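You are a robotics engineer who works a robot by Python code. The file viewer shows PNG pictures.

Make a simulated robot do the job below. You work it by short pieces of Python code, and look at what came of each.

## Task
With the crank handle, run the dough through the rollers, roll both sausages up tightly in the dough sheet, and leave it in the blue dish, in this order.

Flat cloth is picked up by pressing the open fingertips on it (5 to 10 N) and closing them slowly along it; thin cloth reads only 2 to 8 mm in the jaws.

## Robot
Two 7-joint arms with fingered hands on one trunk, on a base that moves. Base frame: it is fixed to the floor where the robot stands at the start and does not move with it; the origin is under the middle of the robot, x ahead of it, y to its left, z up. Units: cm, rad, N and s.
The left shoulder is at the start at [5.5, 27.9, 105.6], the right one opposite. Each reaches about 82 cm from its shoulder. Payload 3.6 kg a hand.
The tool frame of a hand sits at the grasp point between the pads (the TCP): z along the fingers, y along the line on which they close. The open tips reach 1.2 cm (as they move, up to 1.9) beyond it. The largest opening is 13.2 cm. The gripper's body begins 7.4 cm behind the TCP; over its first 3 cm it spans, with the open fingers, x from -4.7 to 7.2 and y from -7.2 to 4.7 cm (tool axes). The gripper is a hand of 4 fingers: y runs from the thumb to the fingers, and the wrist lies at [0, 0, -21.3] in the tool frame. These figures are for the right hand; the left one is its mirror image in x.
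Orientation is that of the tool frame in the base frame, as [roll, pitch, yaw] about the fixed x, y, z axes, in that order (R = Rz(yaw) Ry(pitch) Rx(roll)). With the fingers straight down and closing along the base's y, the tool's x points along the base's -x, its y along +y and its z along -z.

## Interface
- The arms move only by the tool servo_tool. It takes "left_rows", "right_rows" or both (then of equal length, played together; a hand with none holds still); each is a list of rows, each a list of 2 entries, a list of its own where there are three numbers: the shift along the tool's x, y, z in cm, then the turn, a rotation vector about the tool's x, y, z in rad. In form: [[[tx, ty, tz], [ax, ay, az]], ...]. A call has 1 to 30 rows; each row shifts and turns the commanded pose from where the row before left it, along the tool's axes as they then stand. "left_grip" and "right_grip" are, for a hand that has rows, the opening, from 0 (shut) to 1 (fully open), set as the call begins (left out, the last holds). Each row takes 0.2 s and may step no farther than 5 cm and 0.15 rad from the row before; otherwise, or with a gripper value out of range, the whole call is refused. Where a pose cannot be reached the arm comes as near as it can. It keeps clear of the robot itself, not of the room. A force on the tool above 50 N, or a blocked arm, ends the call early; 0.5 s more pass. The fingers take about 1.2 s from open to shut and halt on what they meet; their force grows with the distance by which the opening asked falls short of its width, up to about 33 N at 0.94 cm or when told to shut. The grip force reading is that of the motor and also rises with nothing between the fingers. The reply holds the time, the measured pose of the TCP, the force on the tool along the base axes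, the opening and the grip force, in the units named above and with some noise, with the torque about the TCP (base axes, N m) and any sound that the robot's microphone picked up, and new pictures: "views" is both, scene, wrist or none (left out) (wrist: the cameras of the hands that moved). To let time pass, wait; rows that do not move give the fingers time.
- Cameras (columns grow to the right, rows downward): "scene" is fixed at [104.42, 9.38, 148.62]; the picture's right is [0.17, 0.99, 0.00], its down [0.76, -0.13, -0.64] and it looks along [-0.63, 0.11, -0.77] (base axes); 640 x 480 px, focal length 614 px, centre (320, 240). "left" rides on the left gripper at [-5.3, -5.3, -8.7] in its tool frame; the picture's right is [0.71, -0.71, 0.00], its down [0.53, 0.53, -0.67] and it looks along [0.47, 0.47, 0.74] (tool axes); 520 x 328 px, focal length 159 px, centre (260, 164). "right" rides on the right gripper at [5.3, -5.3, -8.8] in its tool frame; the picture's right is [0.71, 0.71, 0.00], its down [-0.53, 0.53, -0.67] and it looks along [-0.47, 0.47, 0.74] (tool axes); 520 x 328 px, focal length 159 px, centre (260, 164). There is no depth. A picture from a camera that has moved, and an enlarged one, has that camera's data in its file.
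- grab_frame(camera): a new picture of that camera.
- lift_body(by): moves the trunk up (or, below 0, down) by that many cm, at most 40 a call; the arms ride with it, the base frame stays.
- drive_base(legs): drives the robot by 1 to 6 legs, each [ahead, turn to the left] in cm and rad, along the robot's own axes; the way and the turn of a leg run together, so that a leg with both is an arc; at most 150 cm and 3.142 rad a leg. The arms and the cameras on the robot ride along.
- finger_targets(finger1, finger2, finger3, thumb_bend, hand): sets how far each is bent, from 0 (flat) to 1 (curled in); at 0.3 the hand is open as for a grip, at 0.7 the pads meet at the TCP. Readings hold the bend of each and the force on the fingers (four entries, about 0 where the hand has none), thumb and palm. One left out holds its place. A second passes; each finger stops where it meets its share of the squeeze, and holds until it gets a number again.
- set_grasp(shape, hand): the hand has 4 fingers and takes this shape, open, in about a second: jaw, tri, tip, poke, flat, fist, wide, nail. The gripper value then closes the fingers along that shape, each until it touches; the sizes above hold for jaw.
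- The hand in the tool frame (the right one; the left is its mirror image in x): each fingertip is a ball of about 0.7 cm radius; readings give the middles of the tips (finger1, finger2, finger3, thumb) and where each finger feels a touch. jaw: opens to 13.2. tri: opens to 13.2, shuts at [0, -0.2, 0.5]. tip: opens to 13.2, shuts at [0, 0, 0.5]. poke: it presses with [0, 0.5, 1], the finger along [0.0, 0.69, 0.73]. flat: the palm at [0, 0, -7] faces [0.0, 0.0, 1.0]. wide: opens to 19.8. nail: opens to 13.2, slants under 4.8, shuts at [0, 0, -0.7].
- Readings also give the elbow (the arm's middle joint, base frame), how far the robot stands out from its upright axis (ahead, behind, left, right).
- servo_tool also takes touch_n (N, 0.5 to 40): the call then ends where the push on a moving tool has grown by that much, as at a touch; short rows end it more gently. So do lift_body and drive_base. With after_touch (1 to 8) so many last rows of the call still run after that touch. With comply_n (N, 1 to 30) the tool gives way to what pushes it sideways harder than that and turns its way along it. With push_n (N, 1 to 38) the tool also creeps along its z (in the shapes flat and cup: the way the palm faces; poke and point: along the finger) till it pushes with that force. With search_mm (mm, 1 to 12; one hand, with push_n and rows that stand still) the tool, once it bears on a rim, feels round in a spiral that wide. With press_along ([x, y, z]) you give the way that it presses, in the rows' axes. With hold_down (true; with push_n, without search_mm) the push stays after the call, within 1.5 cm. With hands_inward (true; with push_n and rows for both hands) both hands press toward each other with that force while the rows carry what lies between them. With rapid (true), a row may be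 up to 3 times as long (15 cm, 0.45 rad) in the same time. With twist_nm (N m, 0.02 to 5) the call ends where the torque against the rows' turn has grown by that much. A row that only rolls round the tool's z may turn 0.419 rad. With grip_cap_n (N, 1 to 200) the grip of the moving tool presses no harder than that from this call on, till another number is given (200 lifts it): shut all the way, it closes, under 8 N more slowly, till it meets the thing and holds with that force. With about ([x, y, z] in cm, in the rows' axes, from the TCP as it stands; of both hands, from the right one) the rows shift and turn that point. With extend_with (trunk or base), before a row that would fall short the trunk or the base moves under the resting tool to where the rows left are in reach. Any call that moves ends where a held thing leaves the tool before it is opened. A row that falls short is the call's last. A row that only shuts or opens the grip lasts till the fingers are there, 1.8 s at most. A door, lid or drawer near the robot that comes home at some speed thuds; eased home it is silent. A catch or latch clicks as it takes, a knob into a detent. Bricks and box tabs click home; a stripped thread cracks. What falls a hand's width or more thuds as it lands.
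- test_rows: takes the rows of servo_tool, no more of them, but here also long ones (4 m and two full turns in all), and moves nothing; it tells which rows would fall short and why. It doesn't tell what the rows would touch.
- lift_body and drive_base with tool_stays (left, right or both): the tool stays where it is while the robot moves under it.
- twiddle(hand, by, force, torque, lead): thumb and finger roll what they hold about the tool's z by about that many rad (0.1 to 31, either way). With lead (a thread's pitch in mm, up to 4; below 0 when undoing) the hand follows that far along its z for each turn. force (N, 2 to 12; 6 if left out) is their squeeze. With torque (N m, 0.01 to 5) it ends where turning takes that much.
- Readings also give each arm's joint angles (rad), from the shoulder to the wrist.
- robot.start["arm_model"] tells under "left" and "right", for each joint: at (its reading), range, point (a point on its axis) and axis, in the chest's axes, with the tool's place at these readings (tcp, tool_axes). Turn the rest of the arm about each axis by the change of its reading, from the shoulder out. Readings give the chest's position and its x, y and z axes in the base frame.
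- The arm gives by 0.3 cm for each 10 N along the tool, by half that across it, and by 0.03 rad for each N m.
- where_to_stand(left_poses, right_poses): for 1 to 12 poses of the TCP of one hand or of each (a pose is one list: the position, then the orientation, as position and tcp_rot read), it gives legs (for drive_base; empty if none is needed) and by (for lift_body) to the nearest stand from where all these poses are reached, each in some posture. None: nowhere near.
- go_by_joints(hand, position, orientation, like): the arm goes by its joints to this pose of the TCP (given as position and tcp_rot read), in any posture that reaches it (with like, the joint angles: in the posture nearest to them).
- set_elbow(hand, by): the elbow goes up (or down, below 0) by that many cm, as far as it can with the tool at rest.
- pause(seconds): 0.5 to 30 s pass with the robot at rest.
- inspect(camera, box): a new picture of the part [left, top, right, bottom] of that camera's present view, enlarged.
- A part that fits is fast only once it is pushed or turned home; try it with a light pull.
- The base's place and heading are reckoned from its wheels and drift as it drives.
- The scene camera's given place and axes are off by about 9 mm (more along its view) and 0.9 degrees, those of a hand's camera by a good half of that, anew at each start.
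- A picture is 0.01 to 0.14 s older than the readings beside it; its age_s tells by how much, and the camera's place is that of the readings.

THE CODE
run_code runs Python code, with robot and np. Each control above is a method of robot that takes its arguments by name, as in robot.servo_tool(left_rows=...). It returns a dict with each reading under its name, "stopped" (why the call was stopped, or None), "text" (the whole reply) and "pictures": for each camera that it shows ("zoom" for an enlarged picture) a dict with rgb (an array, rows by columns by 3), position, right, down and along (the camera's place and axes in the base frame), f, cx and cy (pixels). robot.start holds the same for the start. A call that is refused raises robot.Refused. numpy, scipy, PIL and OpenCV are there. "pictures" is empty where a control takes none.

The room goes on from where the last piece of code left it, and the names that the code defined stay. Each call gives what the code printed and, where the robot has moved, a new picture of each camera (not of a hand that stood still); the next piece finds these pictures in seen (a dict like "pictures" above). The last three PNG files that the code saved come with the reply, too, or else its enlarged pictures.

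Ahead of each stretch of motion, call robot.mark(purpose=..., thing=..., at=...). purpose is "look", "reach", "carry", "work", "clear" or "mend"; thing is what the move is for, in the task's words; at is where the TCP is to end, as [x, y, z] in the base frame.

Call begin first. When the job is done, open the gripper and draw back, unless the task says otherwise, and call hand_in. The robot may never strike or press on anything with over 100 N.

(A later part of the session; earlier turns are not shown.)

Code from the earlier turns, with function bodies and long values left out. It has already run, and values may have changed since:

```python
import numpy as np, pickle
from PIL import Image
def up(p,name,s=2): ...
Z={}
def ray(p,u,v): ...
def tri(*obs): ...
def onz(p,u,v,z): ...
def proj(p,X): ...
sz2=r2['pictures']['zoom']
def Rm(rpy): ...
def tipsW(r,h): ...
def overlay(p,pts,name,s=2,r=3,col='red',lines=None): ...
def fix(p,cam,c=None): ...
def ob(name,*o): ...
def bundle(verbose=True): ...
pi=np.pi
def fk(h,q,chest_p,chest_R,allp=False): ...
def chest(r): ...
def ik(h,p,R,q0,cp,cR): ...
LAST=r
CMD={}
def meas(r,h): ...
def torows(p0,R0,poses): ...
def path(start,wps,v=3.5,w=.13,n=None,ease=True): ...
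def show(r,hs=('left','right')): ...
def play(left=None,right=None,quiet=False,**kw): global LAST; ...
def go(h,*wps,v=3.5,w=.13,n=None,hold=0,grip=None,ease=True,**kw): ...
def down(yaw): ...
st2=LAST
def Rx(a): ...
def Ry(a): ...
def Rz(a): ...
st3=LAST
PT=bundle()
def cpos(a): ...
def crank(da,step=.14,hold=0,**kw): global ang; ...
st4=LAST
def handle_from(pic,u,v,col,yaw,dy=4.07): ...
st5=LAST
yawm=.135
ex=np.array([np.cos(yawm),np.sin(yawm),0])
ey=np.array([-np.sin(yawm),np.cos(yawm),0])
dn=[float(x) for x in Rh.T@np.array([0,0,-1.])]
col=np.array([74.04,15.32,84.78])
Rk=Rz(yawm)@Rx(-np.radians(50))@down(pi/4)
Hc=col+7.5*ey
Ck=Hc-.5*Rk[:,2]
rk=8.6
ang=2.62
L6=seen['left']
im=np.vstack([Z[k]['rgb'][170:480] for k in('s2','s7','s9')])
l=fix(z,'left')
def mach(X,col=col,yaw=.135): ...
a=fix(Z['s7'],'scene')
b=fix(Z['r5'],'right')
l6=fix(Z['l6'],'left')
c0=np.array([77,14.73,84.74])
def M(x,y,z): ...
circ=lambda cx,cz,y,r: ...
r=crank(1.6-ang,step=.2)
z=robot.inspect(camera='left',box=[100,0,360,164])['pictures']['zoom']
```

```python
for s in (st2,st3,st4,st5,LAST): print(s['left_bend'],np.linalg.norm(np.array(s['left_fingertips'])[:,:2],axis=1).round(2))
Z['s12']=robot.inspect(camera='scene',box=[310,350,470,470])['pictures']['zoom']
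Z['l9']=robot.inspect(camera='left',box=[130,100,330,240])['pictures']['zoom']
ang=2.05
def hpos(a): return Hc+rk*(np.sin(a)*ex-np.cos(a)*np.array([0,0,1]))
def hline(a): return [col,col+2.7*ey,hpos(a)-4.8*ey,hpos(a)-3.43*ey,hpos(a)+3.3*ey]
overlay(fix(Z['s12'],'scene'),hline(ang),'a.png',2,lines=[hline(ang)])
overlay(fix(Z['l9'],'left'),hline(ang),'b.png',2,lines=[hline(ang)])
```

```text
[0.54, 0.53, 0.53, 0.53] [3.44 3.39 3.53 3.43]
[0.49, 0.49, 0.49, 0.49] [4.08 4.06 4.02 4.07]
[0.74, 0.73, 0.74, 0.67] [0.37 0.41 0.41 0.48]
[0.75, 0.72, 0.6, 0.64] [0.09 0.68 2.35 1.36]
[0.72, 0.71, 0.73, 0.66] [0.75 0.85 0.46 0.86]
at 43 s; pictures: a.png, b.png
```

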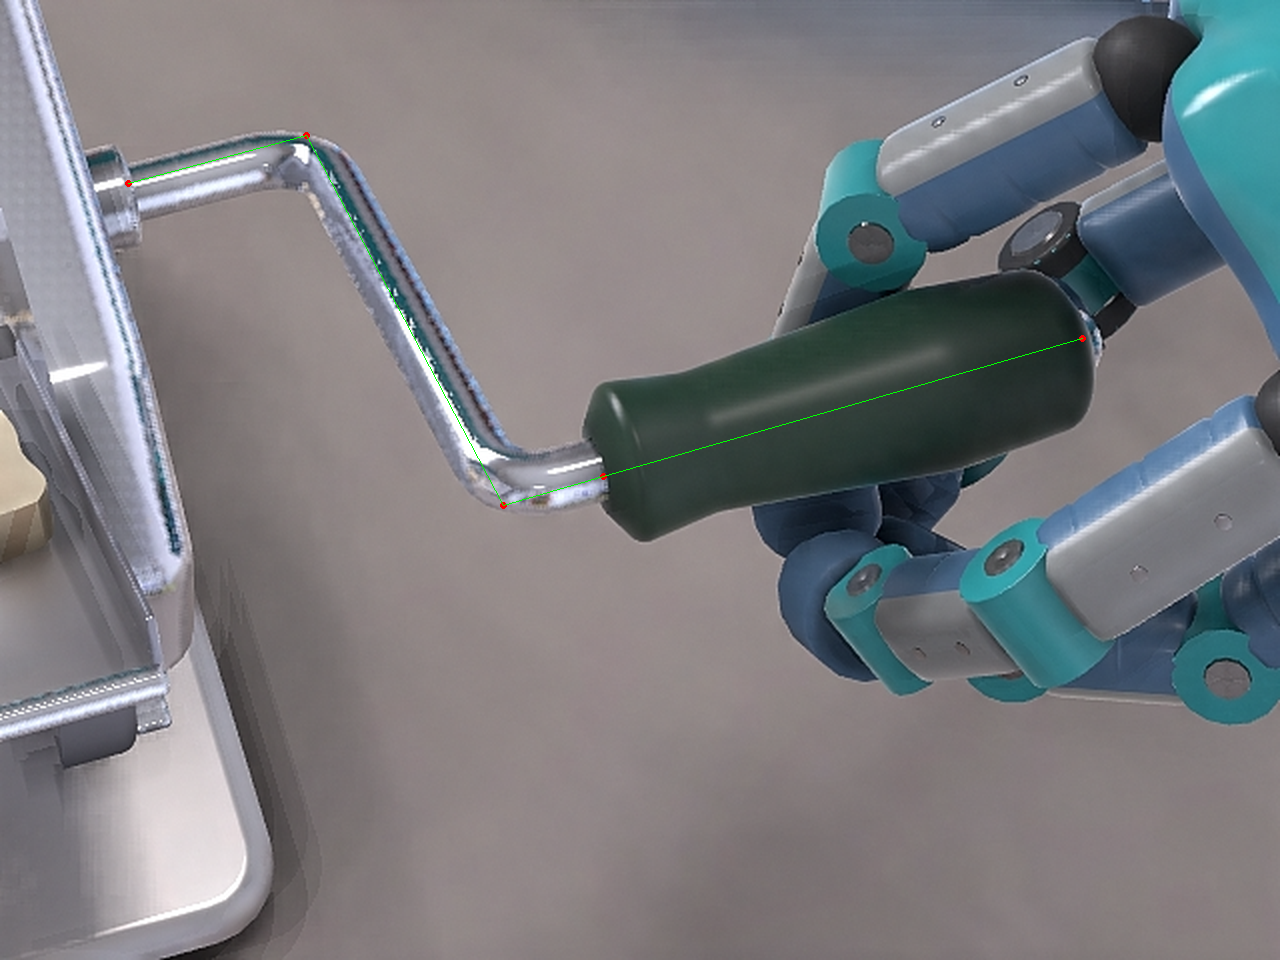

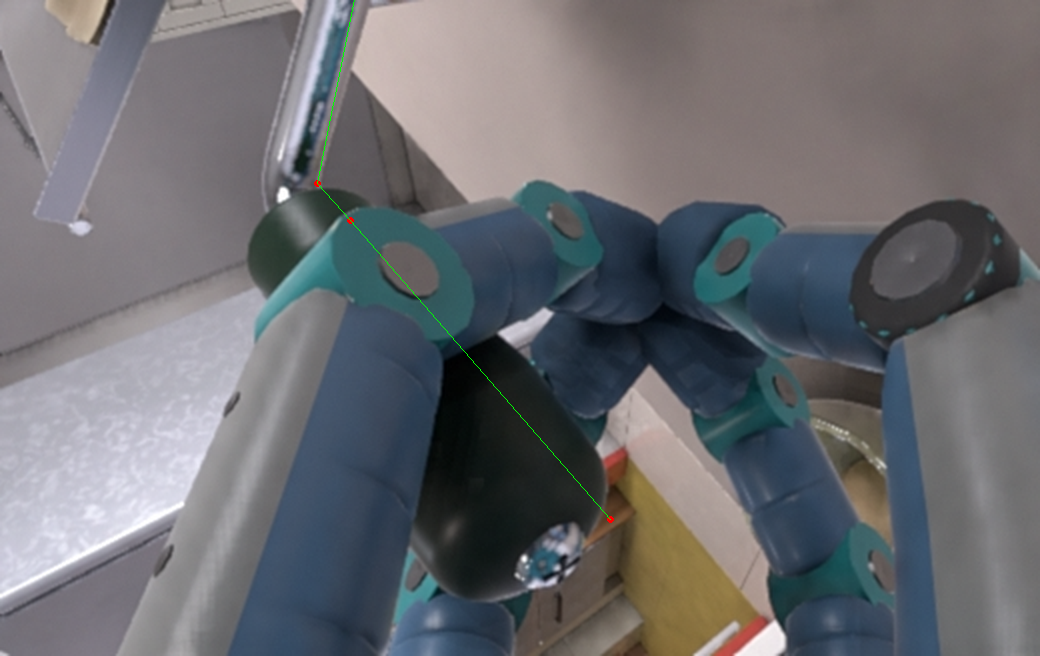

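```python
q=fix(Z['s12'],'scene');l=fix(Z['l9'],'left')
cap,e=tri((q,1093/2,337/2),(l,550/2,555/2));print(cap,e,mach(cap))
print('collar',onz(q,131/2,195/2,84.78))
# dish rim: outer outline from the scene zoom, tried at several heights in the left camera's picture
s=fix(sz2,'scene');out=[(57,110),(52,200),(51,280),(58,306),(78,320),(110,324),(300,337),(500,354)]
overlay(fix(L6,'left'),[],'a.png',3,lines=[[onz(s,u,v,z) for u,v in out] for z in (75.2,76.0)])
print([onz(s,u,v,75.6) for u,v in out])
```

```text
[80.41 26.95 89.39] [0.05, 0.05] [ 7.88 10.67  4.61]
collar [74.22 15.33 84.78]
[array([54.94, 26.25, 75.6 ]), array([59.73, 24.98, 75.6 ]), array([63.75, 24.07, 75.6 ]), array([65.05, 24.09, 75.6 ]), array([65.85, 24.79, 75.6 ]), array([66.25, 26.09, 75.6 ]), array([68.09, 33.89, 75.6 ]), array([70.17, 41.97, 75.6 ])]
at 43 s; pictures: a.png
```

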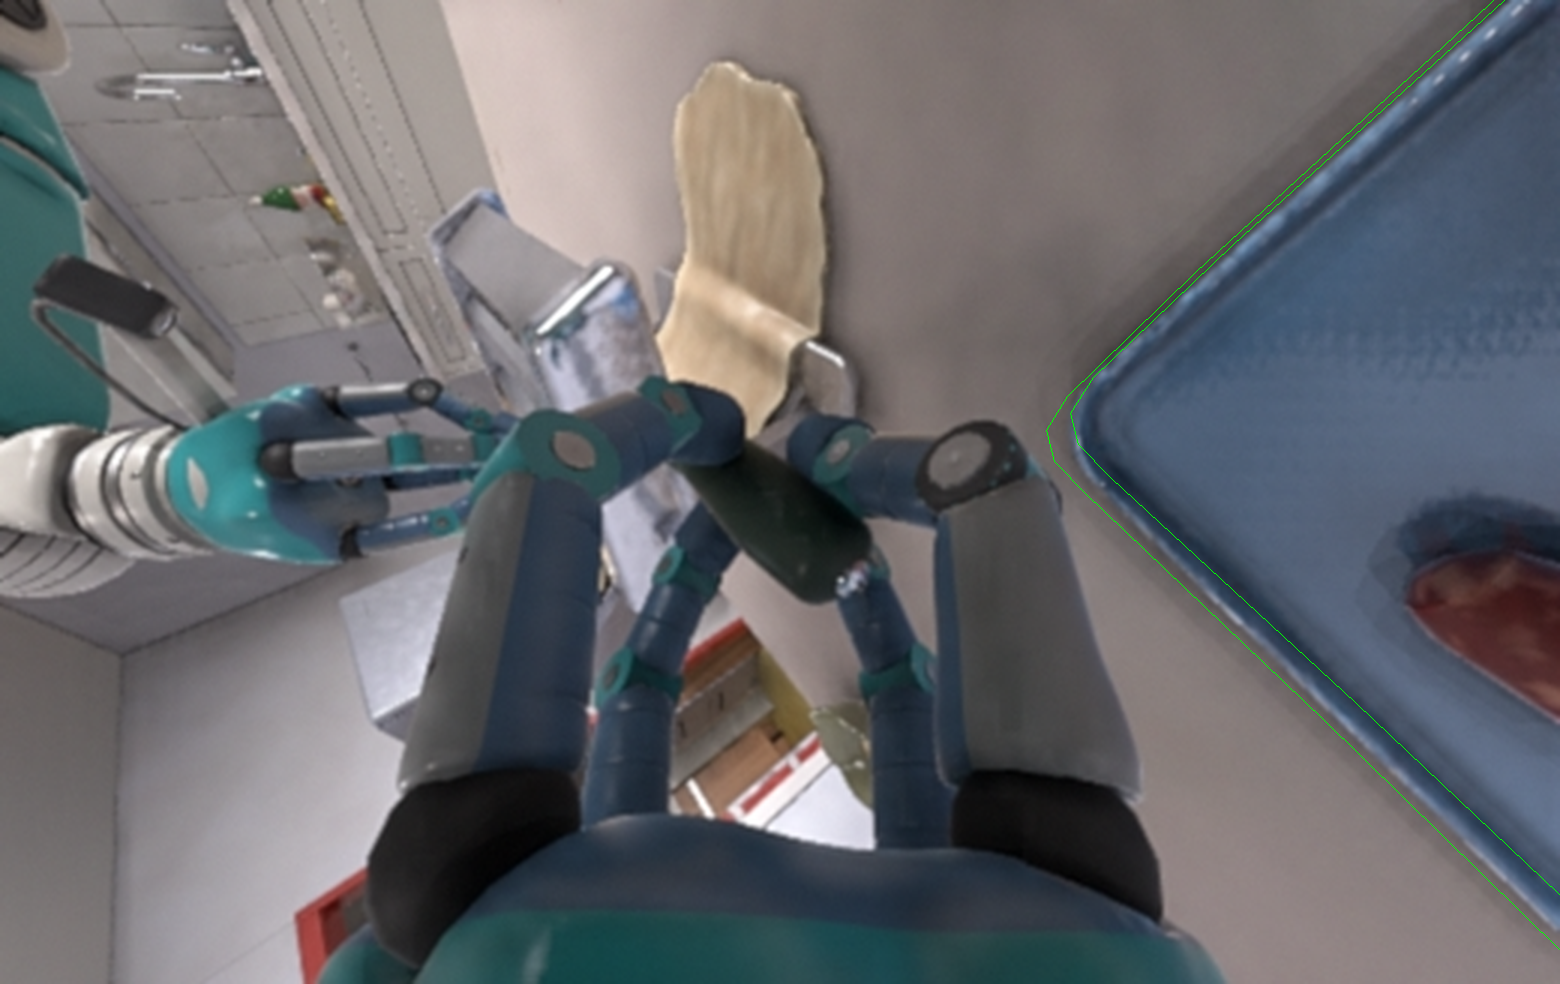

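```python
def setm(c,y,tilt=53,dy=7.5):
    global col,yawm,ex,ey,Rk,Hc,Ck
    col=np.array(c,float);yawm=y;ex=np.array([np.cos(y),np.sin(y),0]);ey=np.array([-np.sin(y),np.cos(y),0])
    Rk=Rz(y)@Rx(-np.radians(tilt))@down(pi/4);Hc=col+dy*ey;Ck=Hc-.45*Rk[:,2]
setm([74.22,15.33,84.78],.12);rk=8.65;ang=2.12
robot.mark(purpose='mend',thing='crank handle',at=list(cpos(ang)))
p0=CMD['left']
ps=[p0]*3+path(p0,[(cpos(ang),Rk)],n=6)
r=play(left=ps,left_grip=.33)
print(tipsW(r,'left').round(2))
z=robot.inspect(camera='left',box=[130,60,390,230])['pictures']['zoom']
overlay(fix(z,'left'),list(tipsW(r,'left'))+[hpos(ang)],'a.png',2,lines=[hline(ang)])
if np.abs(r['left_contact_force']).max()<4:
    r=robot.finger_targets(finger1=.665,finger2=.665,finger3=.665,thumb_bend=.655,hand='left');LAST=r
    show(r);print(r['left_bend'],np.array(r['left_fingertips']))
```

```text
t 45.2 stopped: None
  left [80.84, 24.07, 89.78] [2.386, 0.599, 0.662] F [-0.7, 0.3, -0.4] T [0.0, 0.03, -0.03] w 4.39 gf 0.0 ff [0.0, 0.0, 0.0, 0.0, 0.0, 0.0]
   | left joints allow a turn about the tool's z of: [2.618, -3.491]
[[78.97 22.15 91.06]
 [82.92 22.7  91.04]
 [82.69 25.06 87.88]
 [78.79 24.58 87.88]]
t 46.4 stopped: None
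  left [80.77, 24.14, 89.66] [2.385, 0.599, 0.663] F [-1.6, -0.1, -0.7] T [-0.07, -0.01, 0.03] w 0.73 gf 15.1 ff [7.0, 8.9, 4.9, 0.0, 10.1, 0.0]
  right [74.02, 5.18, 89.14] [2.812, -0.293, 2.539] F [-1.0, -3.0, 28.7] T [-0.1, 0.06, -0.01] w 0.02 gf 32.8 ff [0.1, 0.1, 0.0, 0.0, 0.0, 0.1]
[0.64, 0.64, 0.63, 0.65] [[-1.6   0.03  0.62]
 [ 0.01  1.6   0.61]
 [ 1.65  0.06  0.73]
 [ 0.07 -1.63  0.61]]
at 46 s; pictures: scene, left, a.png
```

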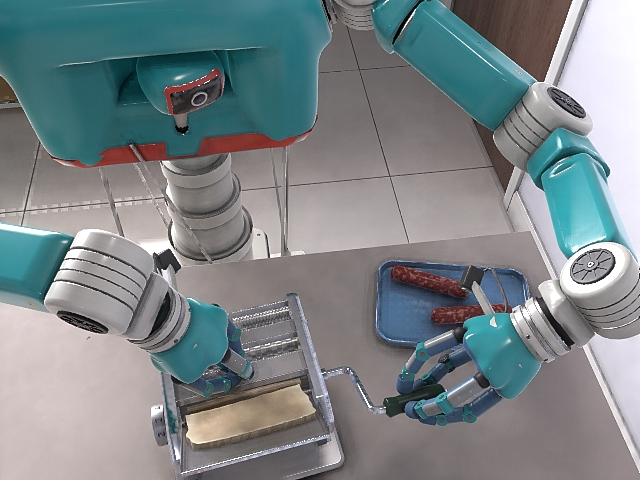

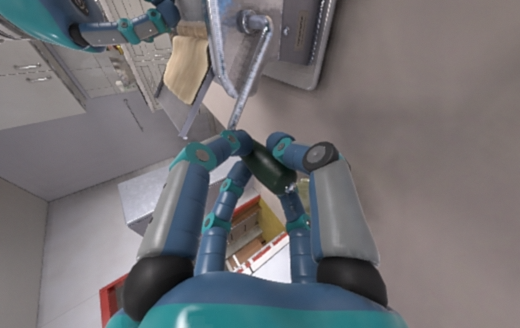

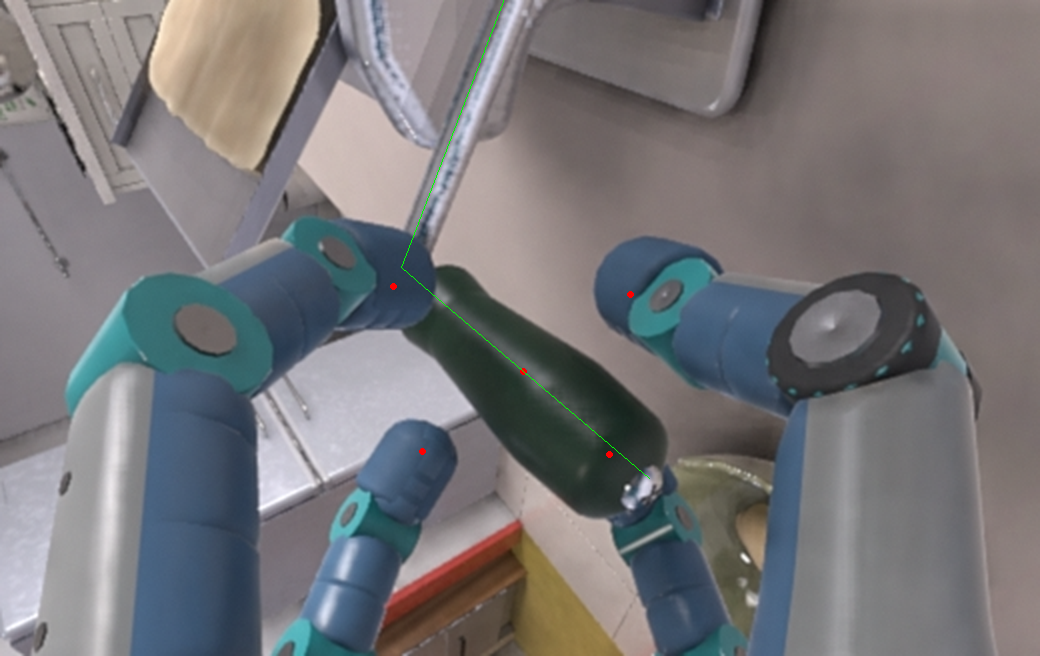

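```python
def crank(da,step=.14,hold=0,**kw):
    global ang
    N=int(np.ceil(abs(da)/step+1.2));wt=np.ones(N);wt[0]=wt[-1]=.4
    A=ang+np.cumsum(wt)/wt.sum()*da
    ps=[(cpos(a),Rk) for a in A];ps+=[ps[-1]]*hold
    r=play(left=ps,quiet=True,**kw)
    d=np.array(r['left_position'])-Ck
    m=np.arctan2(d@ex,-d[2])
    if r['stopped']: ang=ang-((ang-m)%(2*pi)) if da<0 else ang+((m-ang)%(2*pi));print(r['stopped'])
    else: ang=A[-1]
    er=np.sin(ang)*ex-np.cos(ang)*np.array([0,0,1]);et=-(np.cos(ang)*ex+np.sin(ang)*np.array([0,0,1]));F=np.array(r['left_contact_force'])
    print('t',r['time_s'],'ang',round(ang,2),'Ft,Fr,Fy',(F@et).round(1),(F@er).round(1),(F@ey).round(1),'rho',np.linalg.norm(np.array(r['left_fingertips'])[:,:2],axis=1).round(2),'ff',r['left_finger forces'],'R',r['right_contact_force'],r['right_position'])
    return r
def good(r): 
    rho=np.linalg.norm(np.array(r['left_fingertips'])[:,:2],axis=1)
    return (not r['stopped']) and rho.max()<2.2 and np.linalg.norm(r['left_contact_force'])<22 and max(r['left_finger forces'])>3
robot.mark(purpose='work',thing='crank handle',at=list(cpos(-1.5)))
for da in (-.9,-1.2,-1.5):
    r=crank(da,step=.15)
    if not good(r): break
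Z['s13']=robot.inspect(camera='scene',box=[135,295,345,480])['pictures']['zoom']
z=robot.inspect(camera='left',box=[150,0,410,164])['pictures']['zoom']
```

```text
stopped in row 8 (left hand): the held thing left the tool; the commanded pose is now the measured one
t 48.3 ang 1.46 Ft,Fr,Fy 1.4 -1.0 -0.3 rho [0.38 1.21 0.89 1.5 ] ff [1.1, 0.0, 0.0, 0.0, 0.0, 0.0] R [-1.1, -1.9, 28.4] [74.02, 5.18, 89.14]
at 48 s; pictures: scene, left, 083_zoom.png, 084_zoom.png
```

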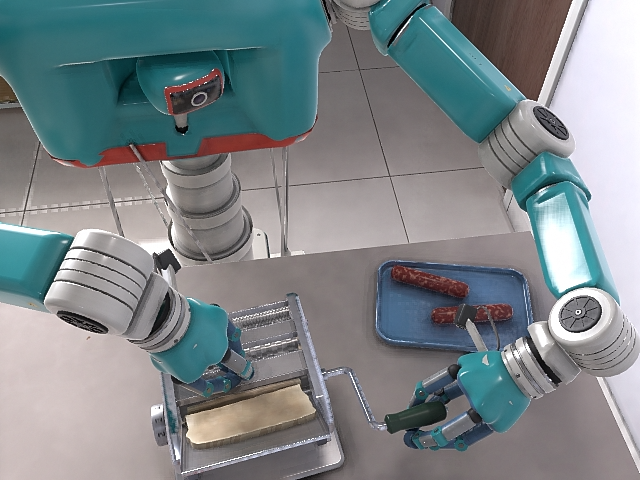

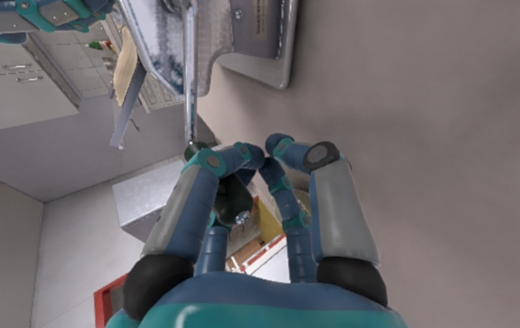

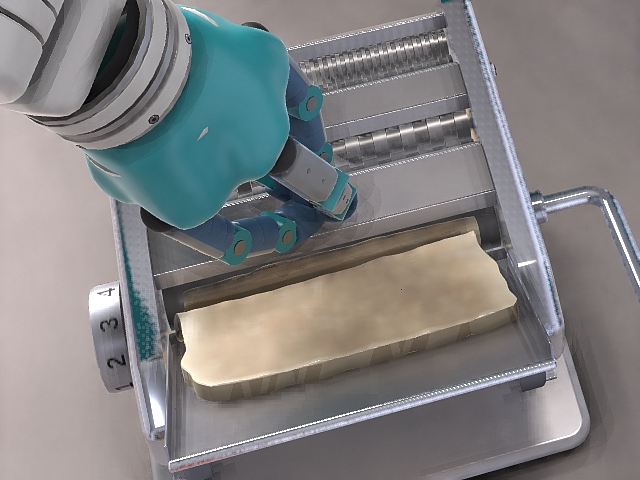

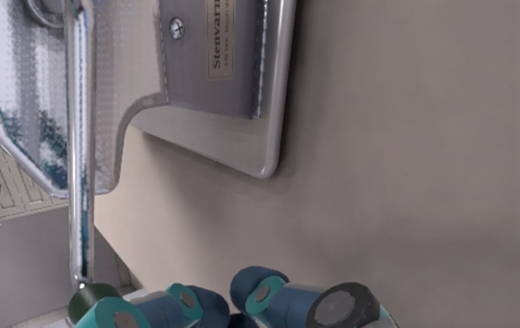

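```python
def findang(a0):
    q=fix(robot.inspect(camera='scene',box=[310,350,470,470])['pictures']['zoom'],'scene')
    l=fix(robot.inspect(camera='left',box=[130,100,330,240])['pictures']['zoom'],'left')
    overlay(q,hline(a0),'a.png',2,lines=[hline(a0)]);overlay(l,hline(a0),'b.png',2,lines=[hline(a0)])
    return q,l
q,l=findang(1.86)
```

```text
at 48 s; pictures: a.png, b.png
```

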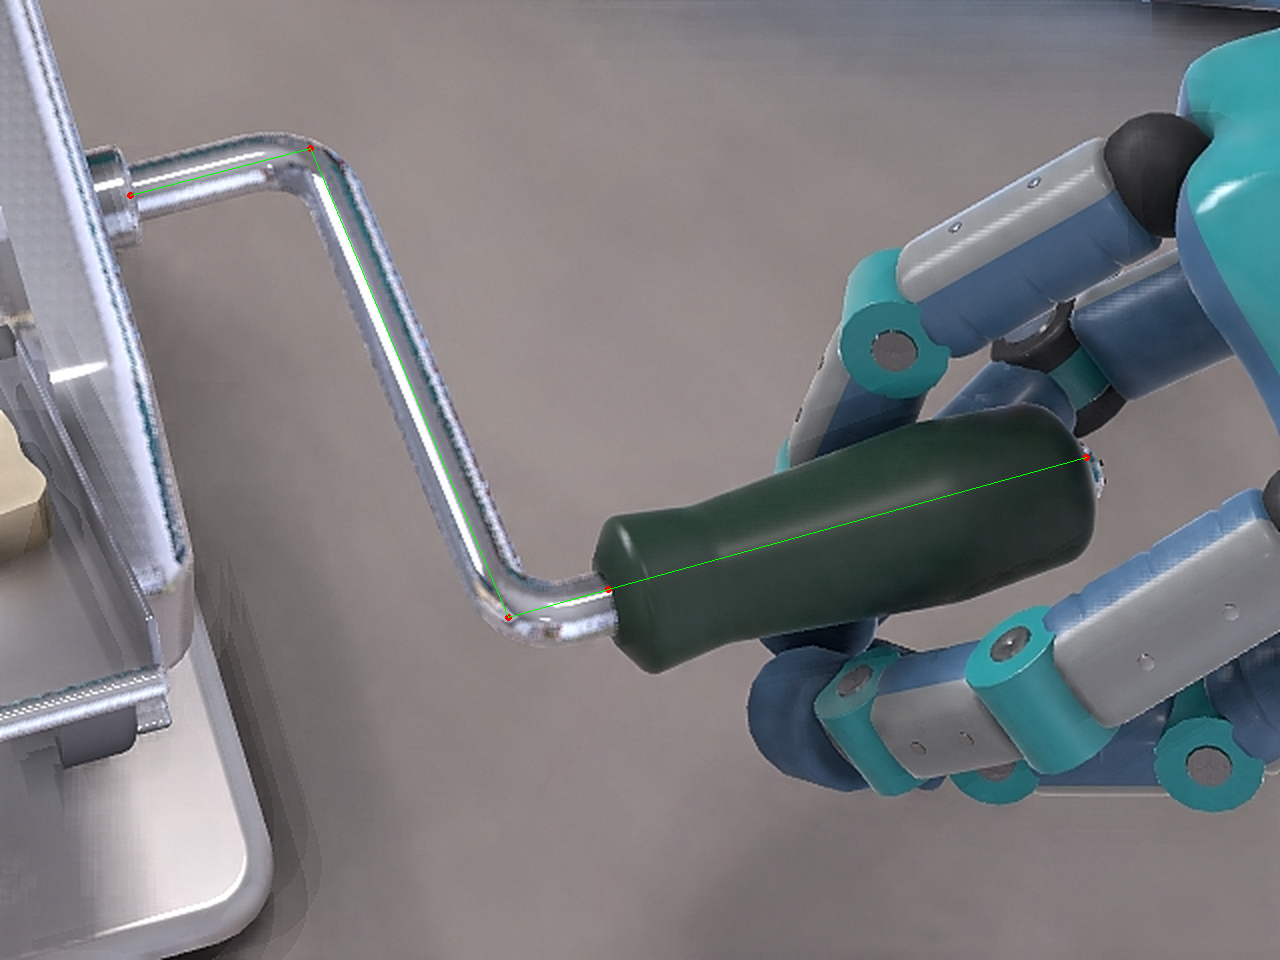

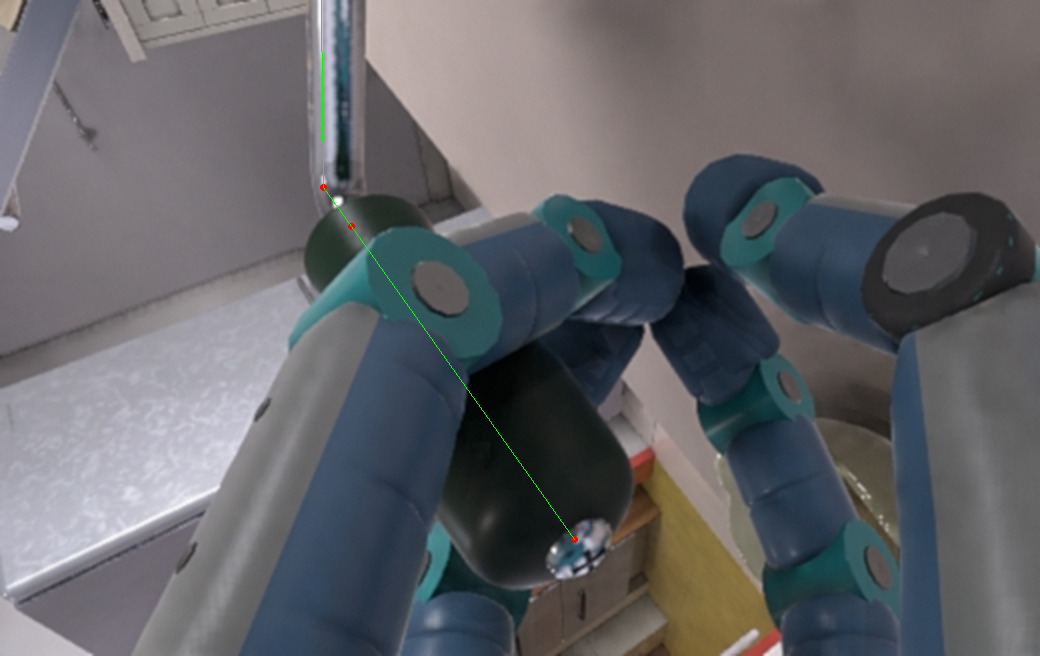

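```python
rk=8.75;ang=1.85;OFF=1.0
def cpos(a): return Ck+rk*(np.sin(a)*ex-np.cos(a)*np.array([0,0,1.]))+np.array([0,0,OFF])
robot.mark(purpose='mend',thing='crank handle',at=list(cpos(ang)))
p0=CMD['left']
r=play(left=[p0]*2+path(p0,[(cpos(ang),Rk)],n=6),left_grip=.33)
if np.abs(r['left_contact_force']).max()<4:
    r=robot.finger_targets(finger1=.69,finger2=.69,finger3=.615,thumb_bend=.615,hand='left');LAST=r
    show(r,['left']);print(r['left_bend'],np.array(r['left_fingertips']),(tipsW(r,'left')-hpos(ang)).round(2))
    robot.mark(purpose='work',thing='crank handle',at=list(cpos(ang-.4)))
    r=crank(-.4,step=.1);print(np.array(r['left_fingertips']))
q,l=findang(ang)
```

```text
t 50.2 stopped: None
  left [81.51, 24.08, 88.42] [2.385, 0.604, 0.665] F [0.7, -0.1, -1.1] T [-0.03, 0.01, -0.01] w 4.26 gf 0.1 ff [0.0, 0.1, 0.0, 0.1, 0.1, 0.0]
   | left joints allow a turn about the tool's z of: [2.618, -3.491]
t 51.5 stopped: None
  left [81.64, 24.19, 88.31] [2.386, 0.601, 0.668] F [4.3, 0.7, 0.3] T [-0.08, -0.02, 0.0] w 0.94 gf 7.0 ff [1.3, 3.5, 6.6, 0.0, 1.8, 0.0]
[0.68, 0.68, 0.6, 0.6] [[-1.06 -0.03  0.58]
 [ 0.02  1.09  0.53]
 [ 2.21 -0.06  0.59]
 [-0.03 -2.29  0.39]] [[-0.68 -0.58  1.35]
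 [ 0.86 -0.36  1.41]
 [ 1.41  1.09 -0.52]
 [-1.74  0.84 -0.39]]
t 53.2 ang 1.45 Ft,Fr,Fy -15.0 3.1 1.0 rho [1.06 1.14 2.42 2.42] ff [9.4, 6.3, 0.2, 0.1, 0.1, 0.0] R [-0.4, -1.1, 27.6] [74.01, 5.18, 89.14]
[[-1.06 -0.03  0.58]
 [ 0.04  1.14  0.56]
 [ 2.42 -0.1   0.43]
 [-0.08 -2.42  0.41]]
at 53 s; pictures: scene, left, a.png, b.png
```

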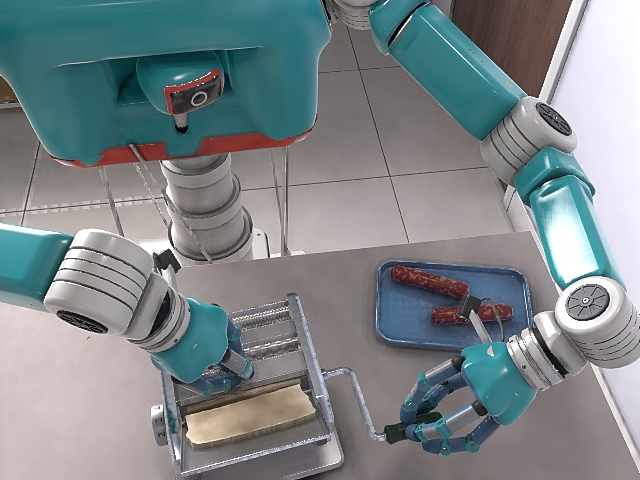

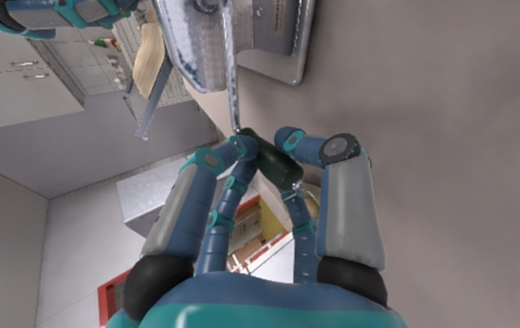

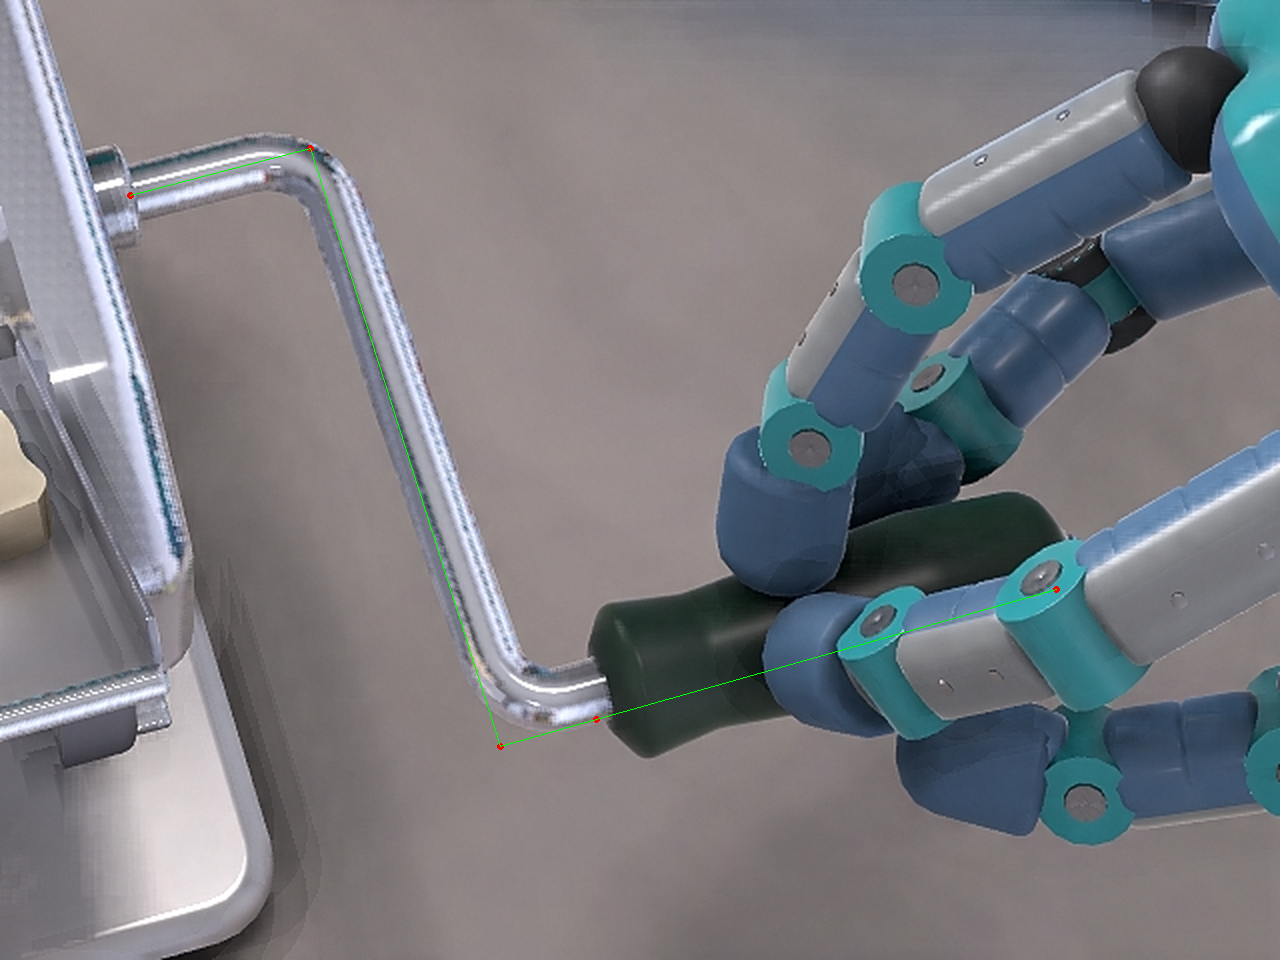

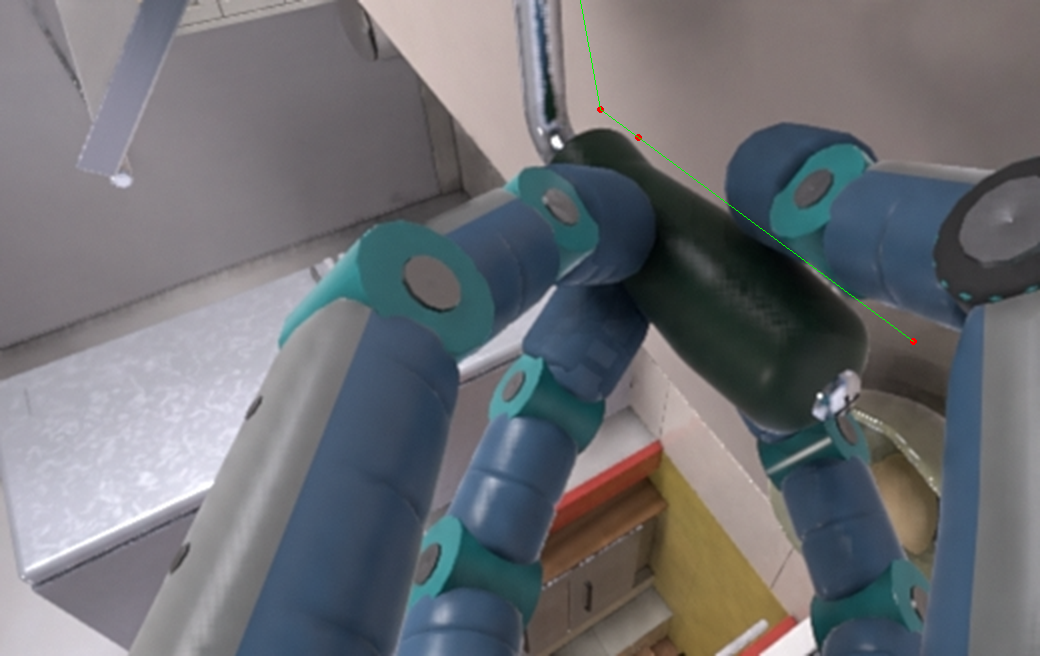

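```python
robot.mark(purpose='work',thing='pasta machine (to hold it steady)',at=LAST['right_position'])
r=robot.servo_tool(right_rows=[[[0,0,0],[0,0,0]]]*3,push_n=36,press_along=dn,hold_down=True);LAST=r;show(r,['right'])
def good(r): return (not r['stopped']) and np.linalg.norm(r['left_contact_force'])<30 and np.linalg.norm(r['left_contact_force'])>4
robot.mark(purpose='work',thing='crank handle',at=list(cpos(-.65)))
for da in (-1.1,-1.0):
    r=crank(da,step=.15);print(tipsW(r,'left').round(2))
    if not good(r): break
q=fix(robot.inspect(camera='scene',box=[290,320,450,440])['pictures']['zoom'],'scene')
l=fix(robot.grab_frame(camera='left')['pictures']['left'],'left')
overlay(q,hline(ang+.12),'a.png',2,lines=[hline(ang+.12)]);overlay(l,hline(ang+.12),'b.png',3,lines=[hline(ang+.12)])
up(robot.inspect(camera='scene',box=[135,295,345,480])['pictures']['zoom'],'c.png',1.5)
```

```text
t 54.2 stopped: None
  right [74.01, 5.17, 89.13] [2.805, -0.29, 2.542] F [-0.3, -1.5, 34.7] T [-0.13, 0.06, -0.01] w 0.02 gf 33.4 ff [0.0, 0.1, 0.1, 0.0, 0.0, 0.0]
   | right joints allow a turn about the tool's z of: [2.793, -3.142]
t 56.3 ang 0.35 Ft,Fr,Fy -14.2 -0.5 -1.1 rho [0.82 1.89 3.21 2.22] ff [0.0, 12.8, 8.4, 0.0, 0.0, 0.1] R [-2.1, -3.2, 36.3] [74.01, 5.18, 89.13]
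[[76.1  22.6  78.55]
 [78.07 21.89 78.84]
 [78.75 24.48 76.16]
 [74.97 23.68 76.75]]
stopped in row 4 (left hand): the held thing left the tool; the commanded pose is now the measured one
t 57.5 ang 0.1 Ft,Fr,Fy 1.6 0.5 -0.4 rho [0.99 0.19 1.56 2.09] ff [0.1, 0.0, 1.1, 0.1, 0.0, 0.0] R [-1.0, -3.7, 34.5] [74.01, 5.18, 89.13]
[[73.5  22.26 77.45]
 [73.89 23.31 77.05]
 [75.1  23.91 76.26]
 [72.5  23.59 75.71]]
at 57 s; pictures: scene, left, a.png, b.png, c.png
```

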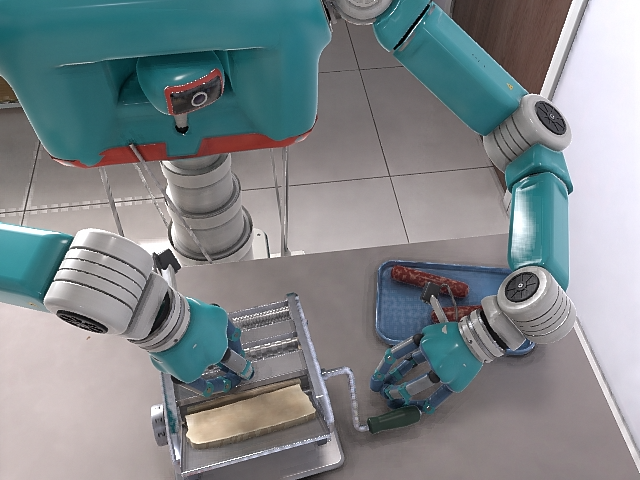

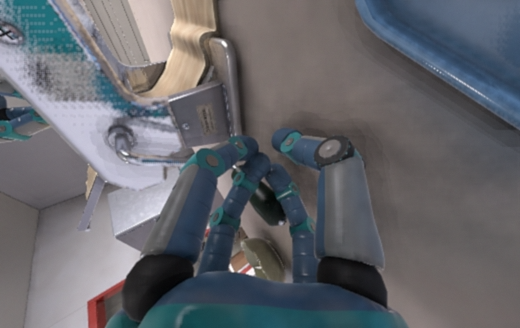

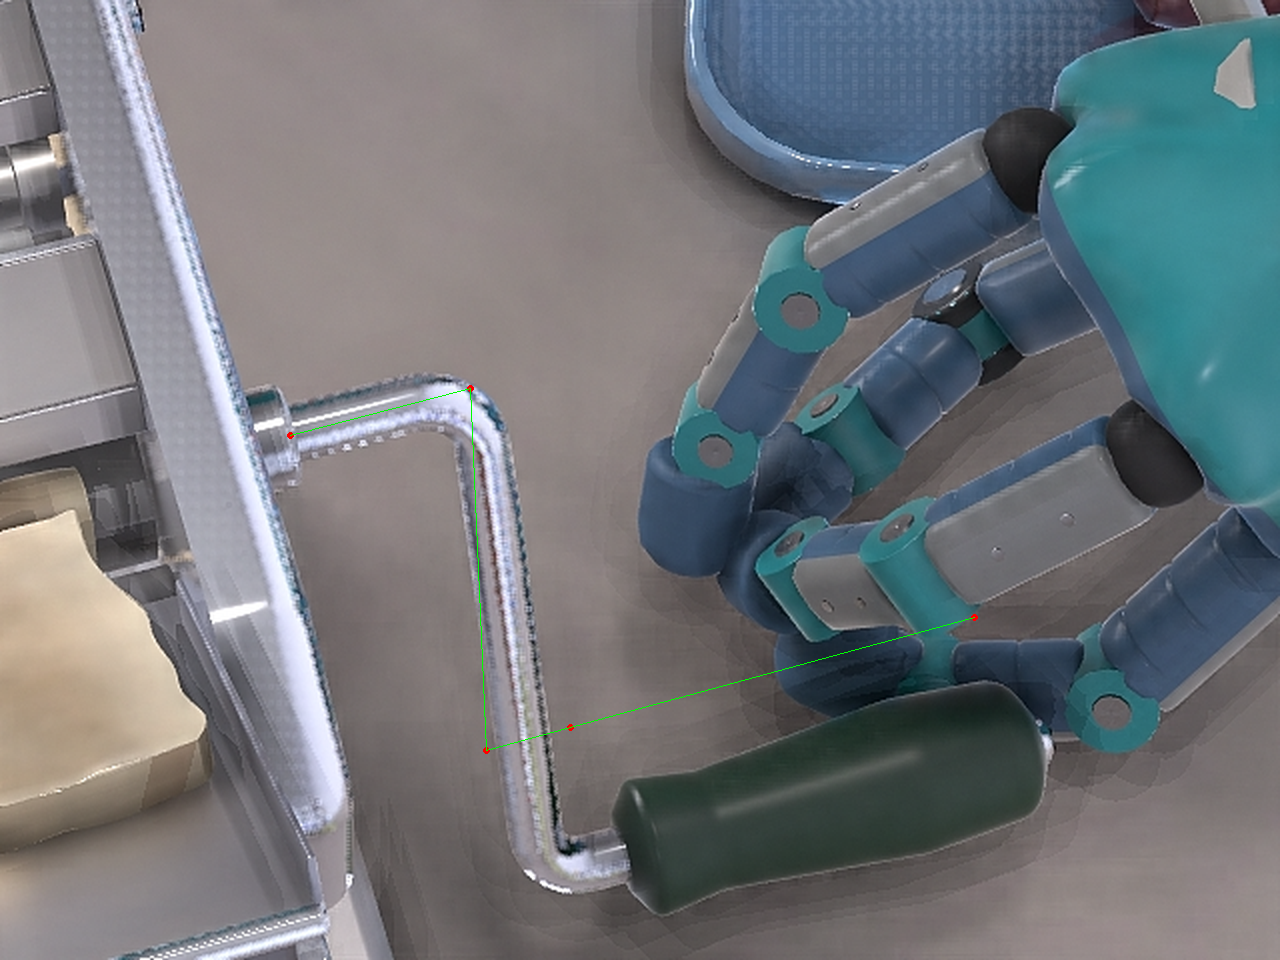

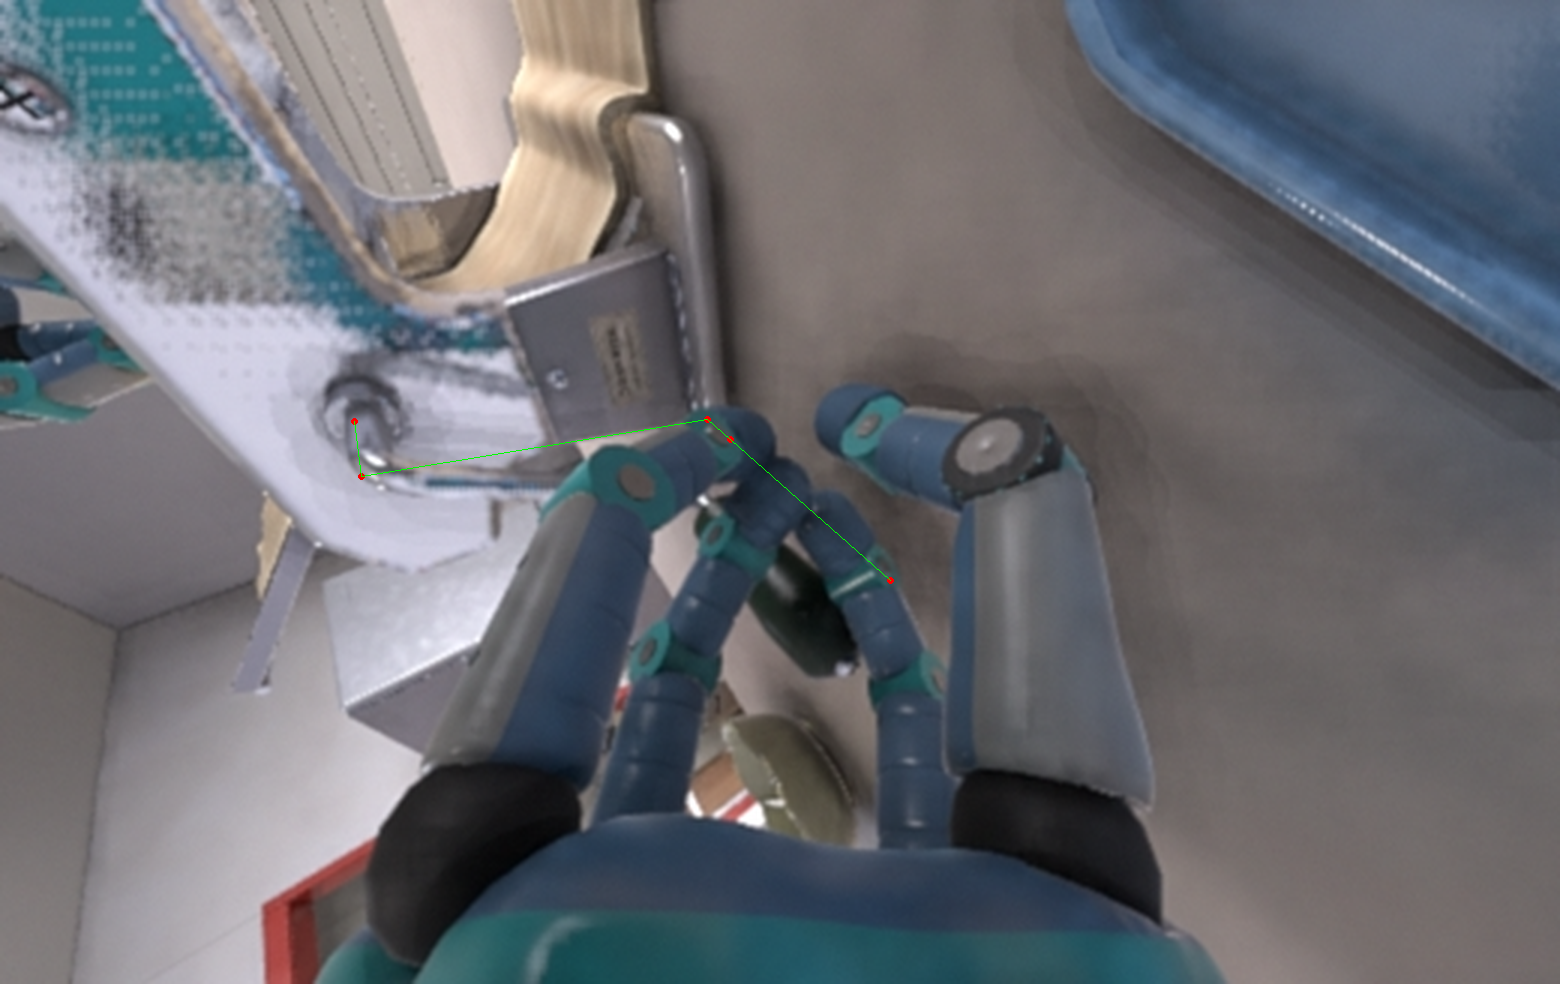

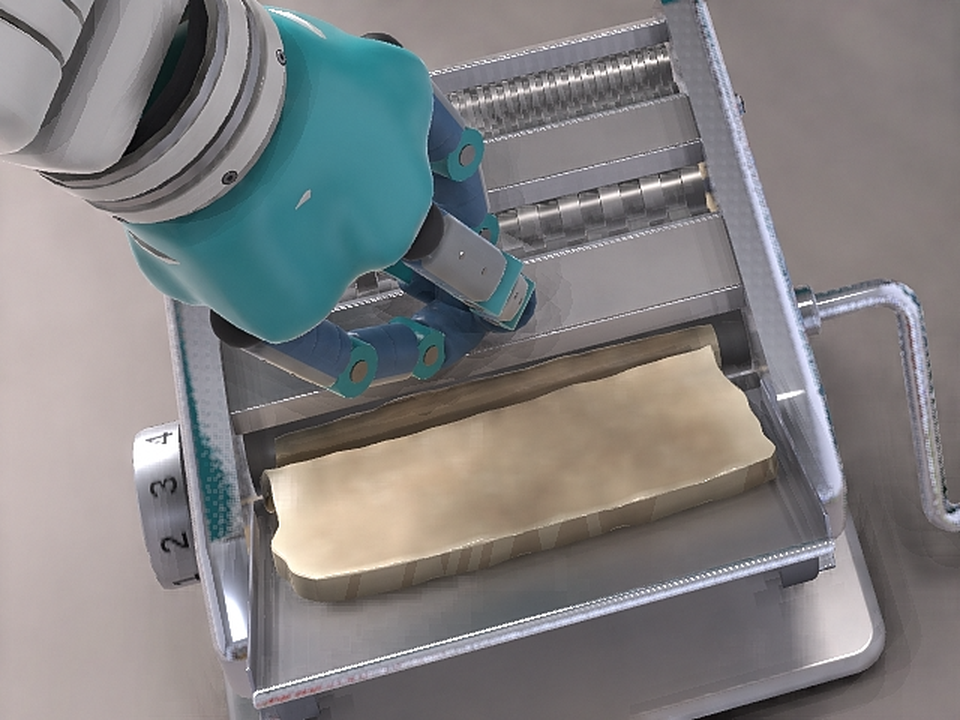

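```python
Z['s14']=robot.inspect(camera='scene',box=[275,360,335,420])['pictures']['zoom']
Z['s15']=robot.inspect(camera='scene',box=[160,390,220,450])['pictures']['zoom']
Image.fromarray(np.hstack([Z['s15']['rgb'],Z['s14']['rgb']])).save('a.png')
z=robot.inspect(camera='right',box=[270,130,350,210])['pictures']['zoom'];up(z,'b.png',2.5)
Z['l10']=robot.inspect(camera='left',box=[110,0,260,130])['pictures']['zoom'];up(Z['l10'],'c.png',2.5)
```

```text
at 57 s; pictures: a.png, b.png, c.png
```

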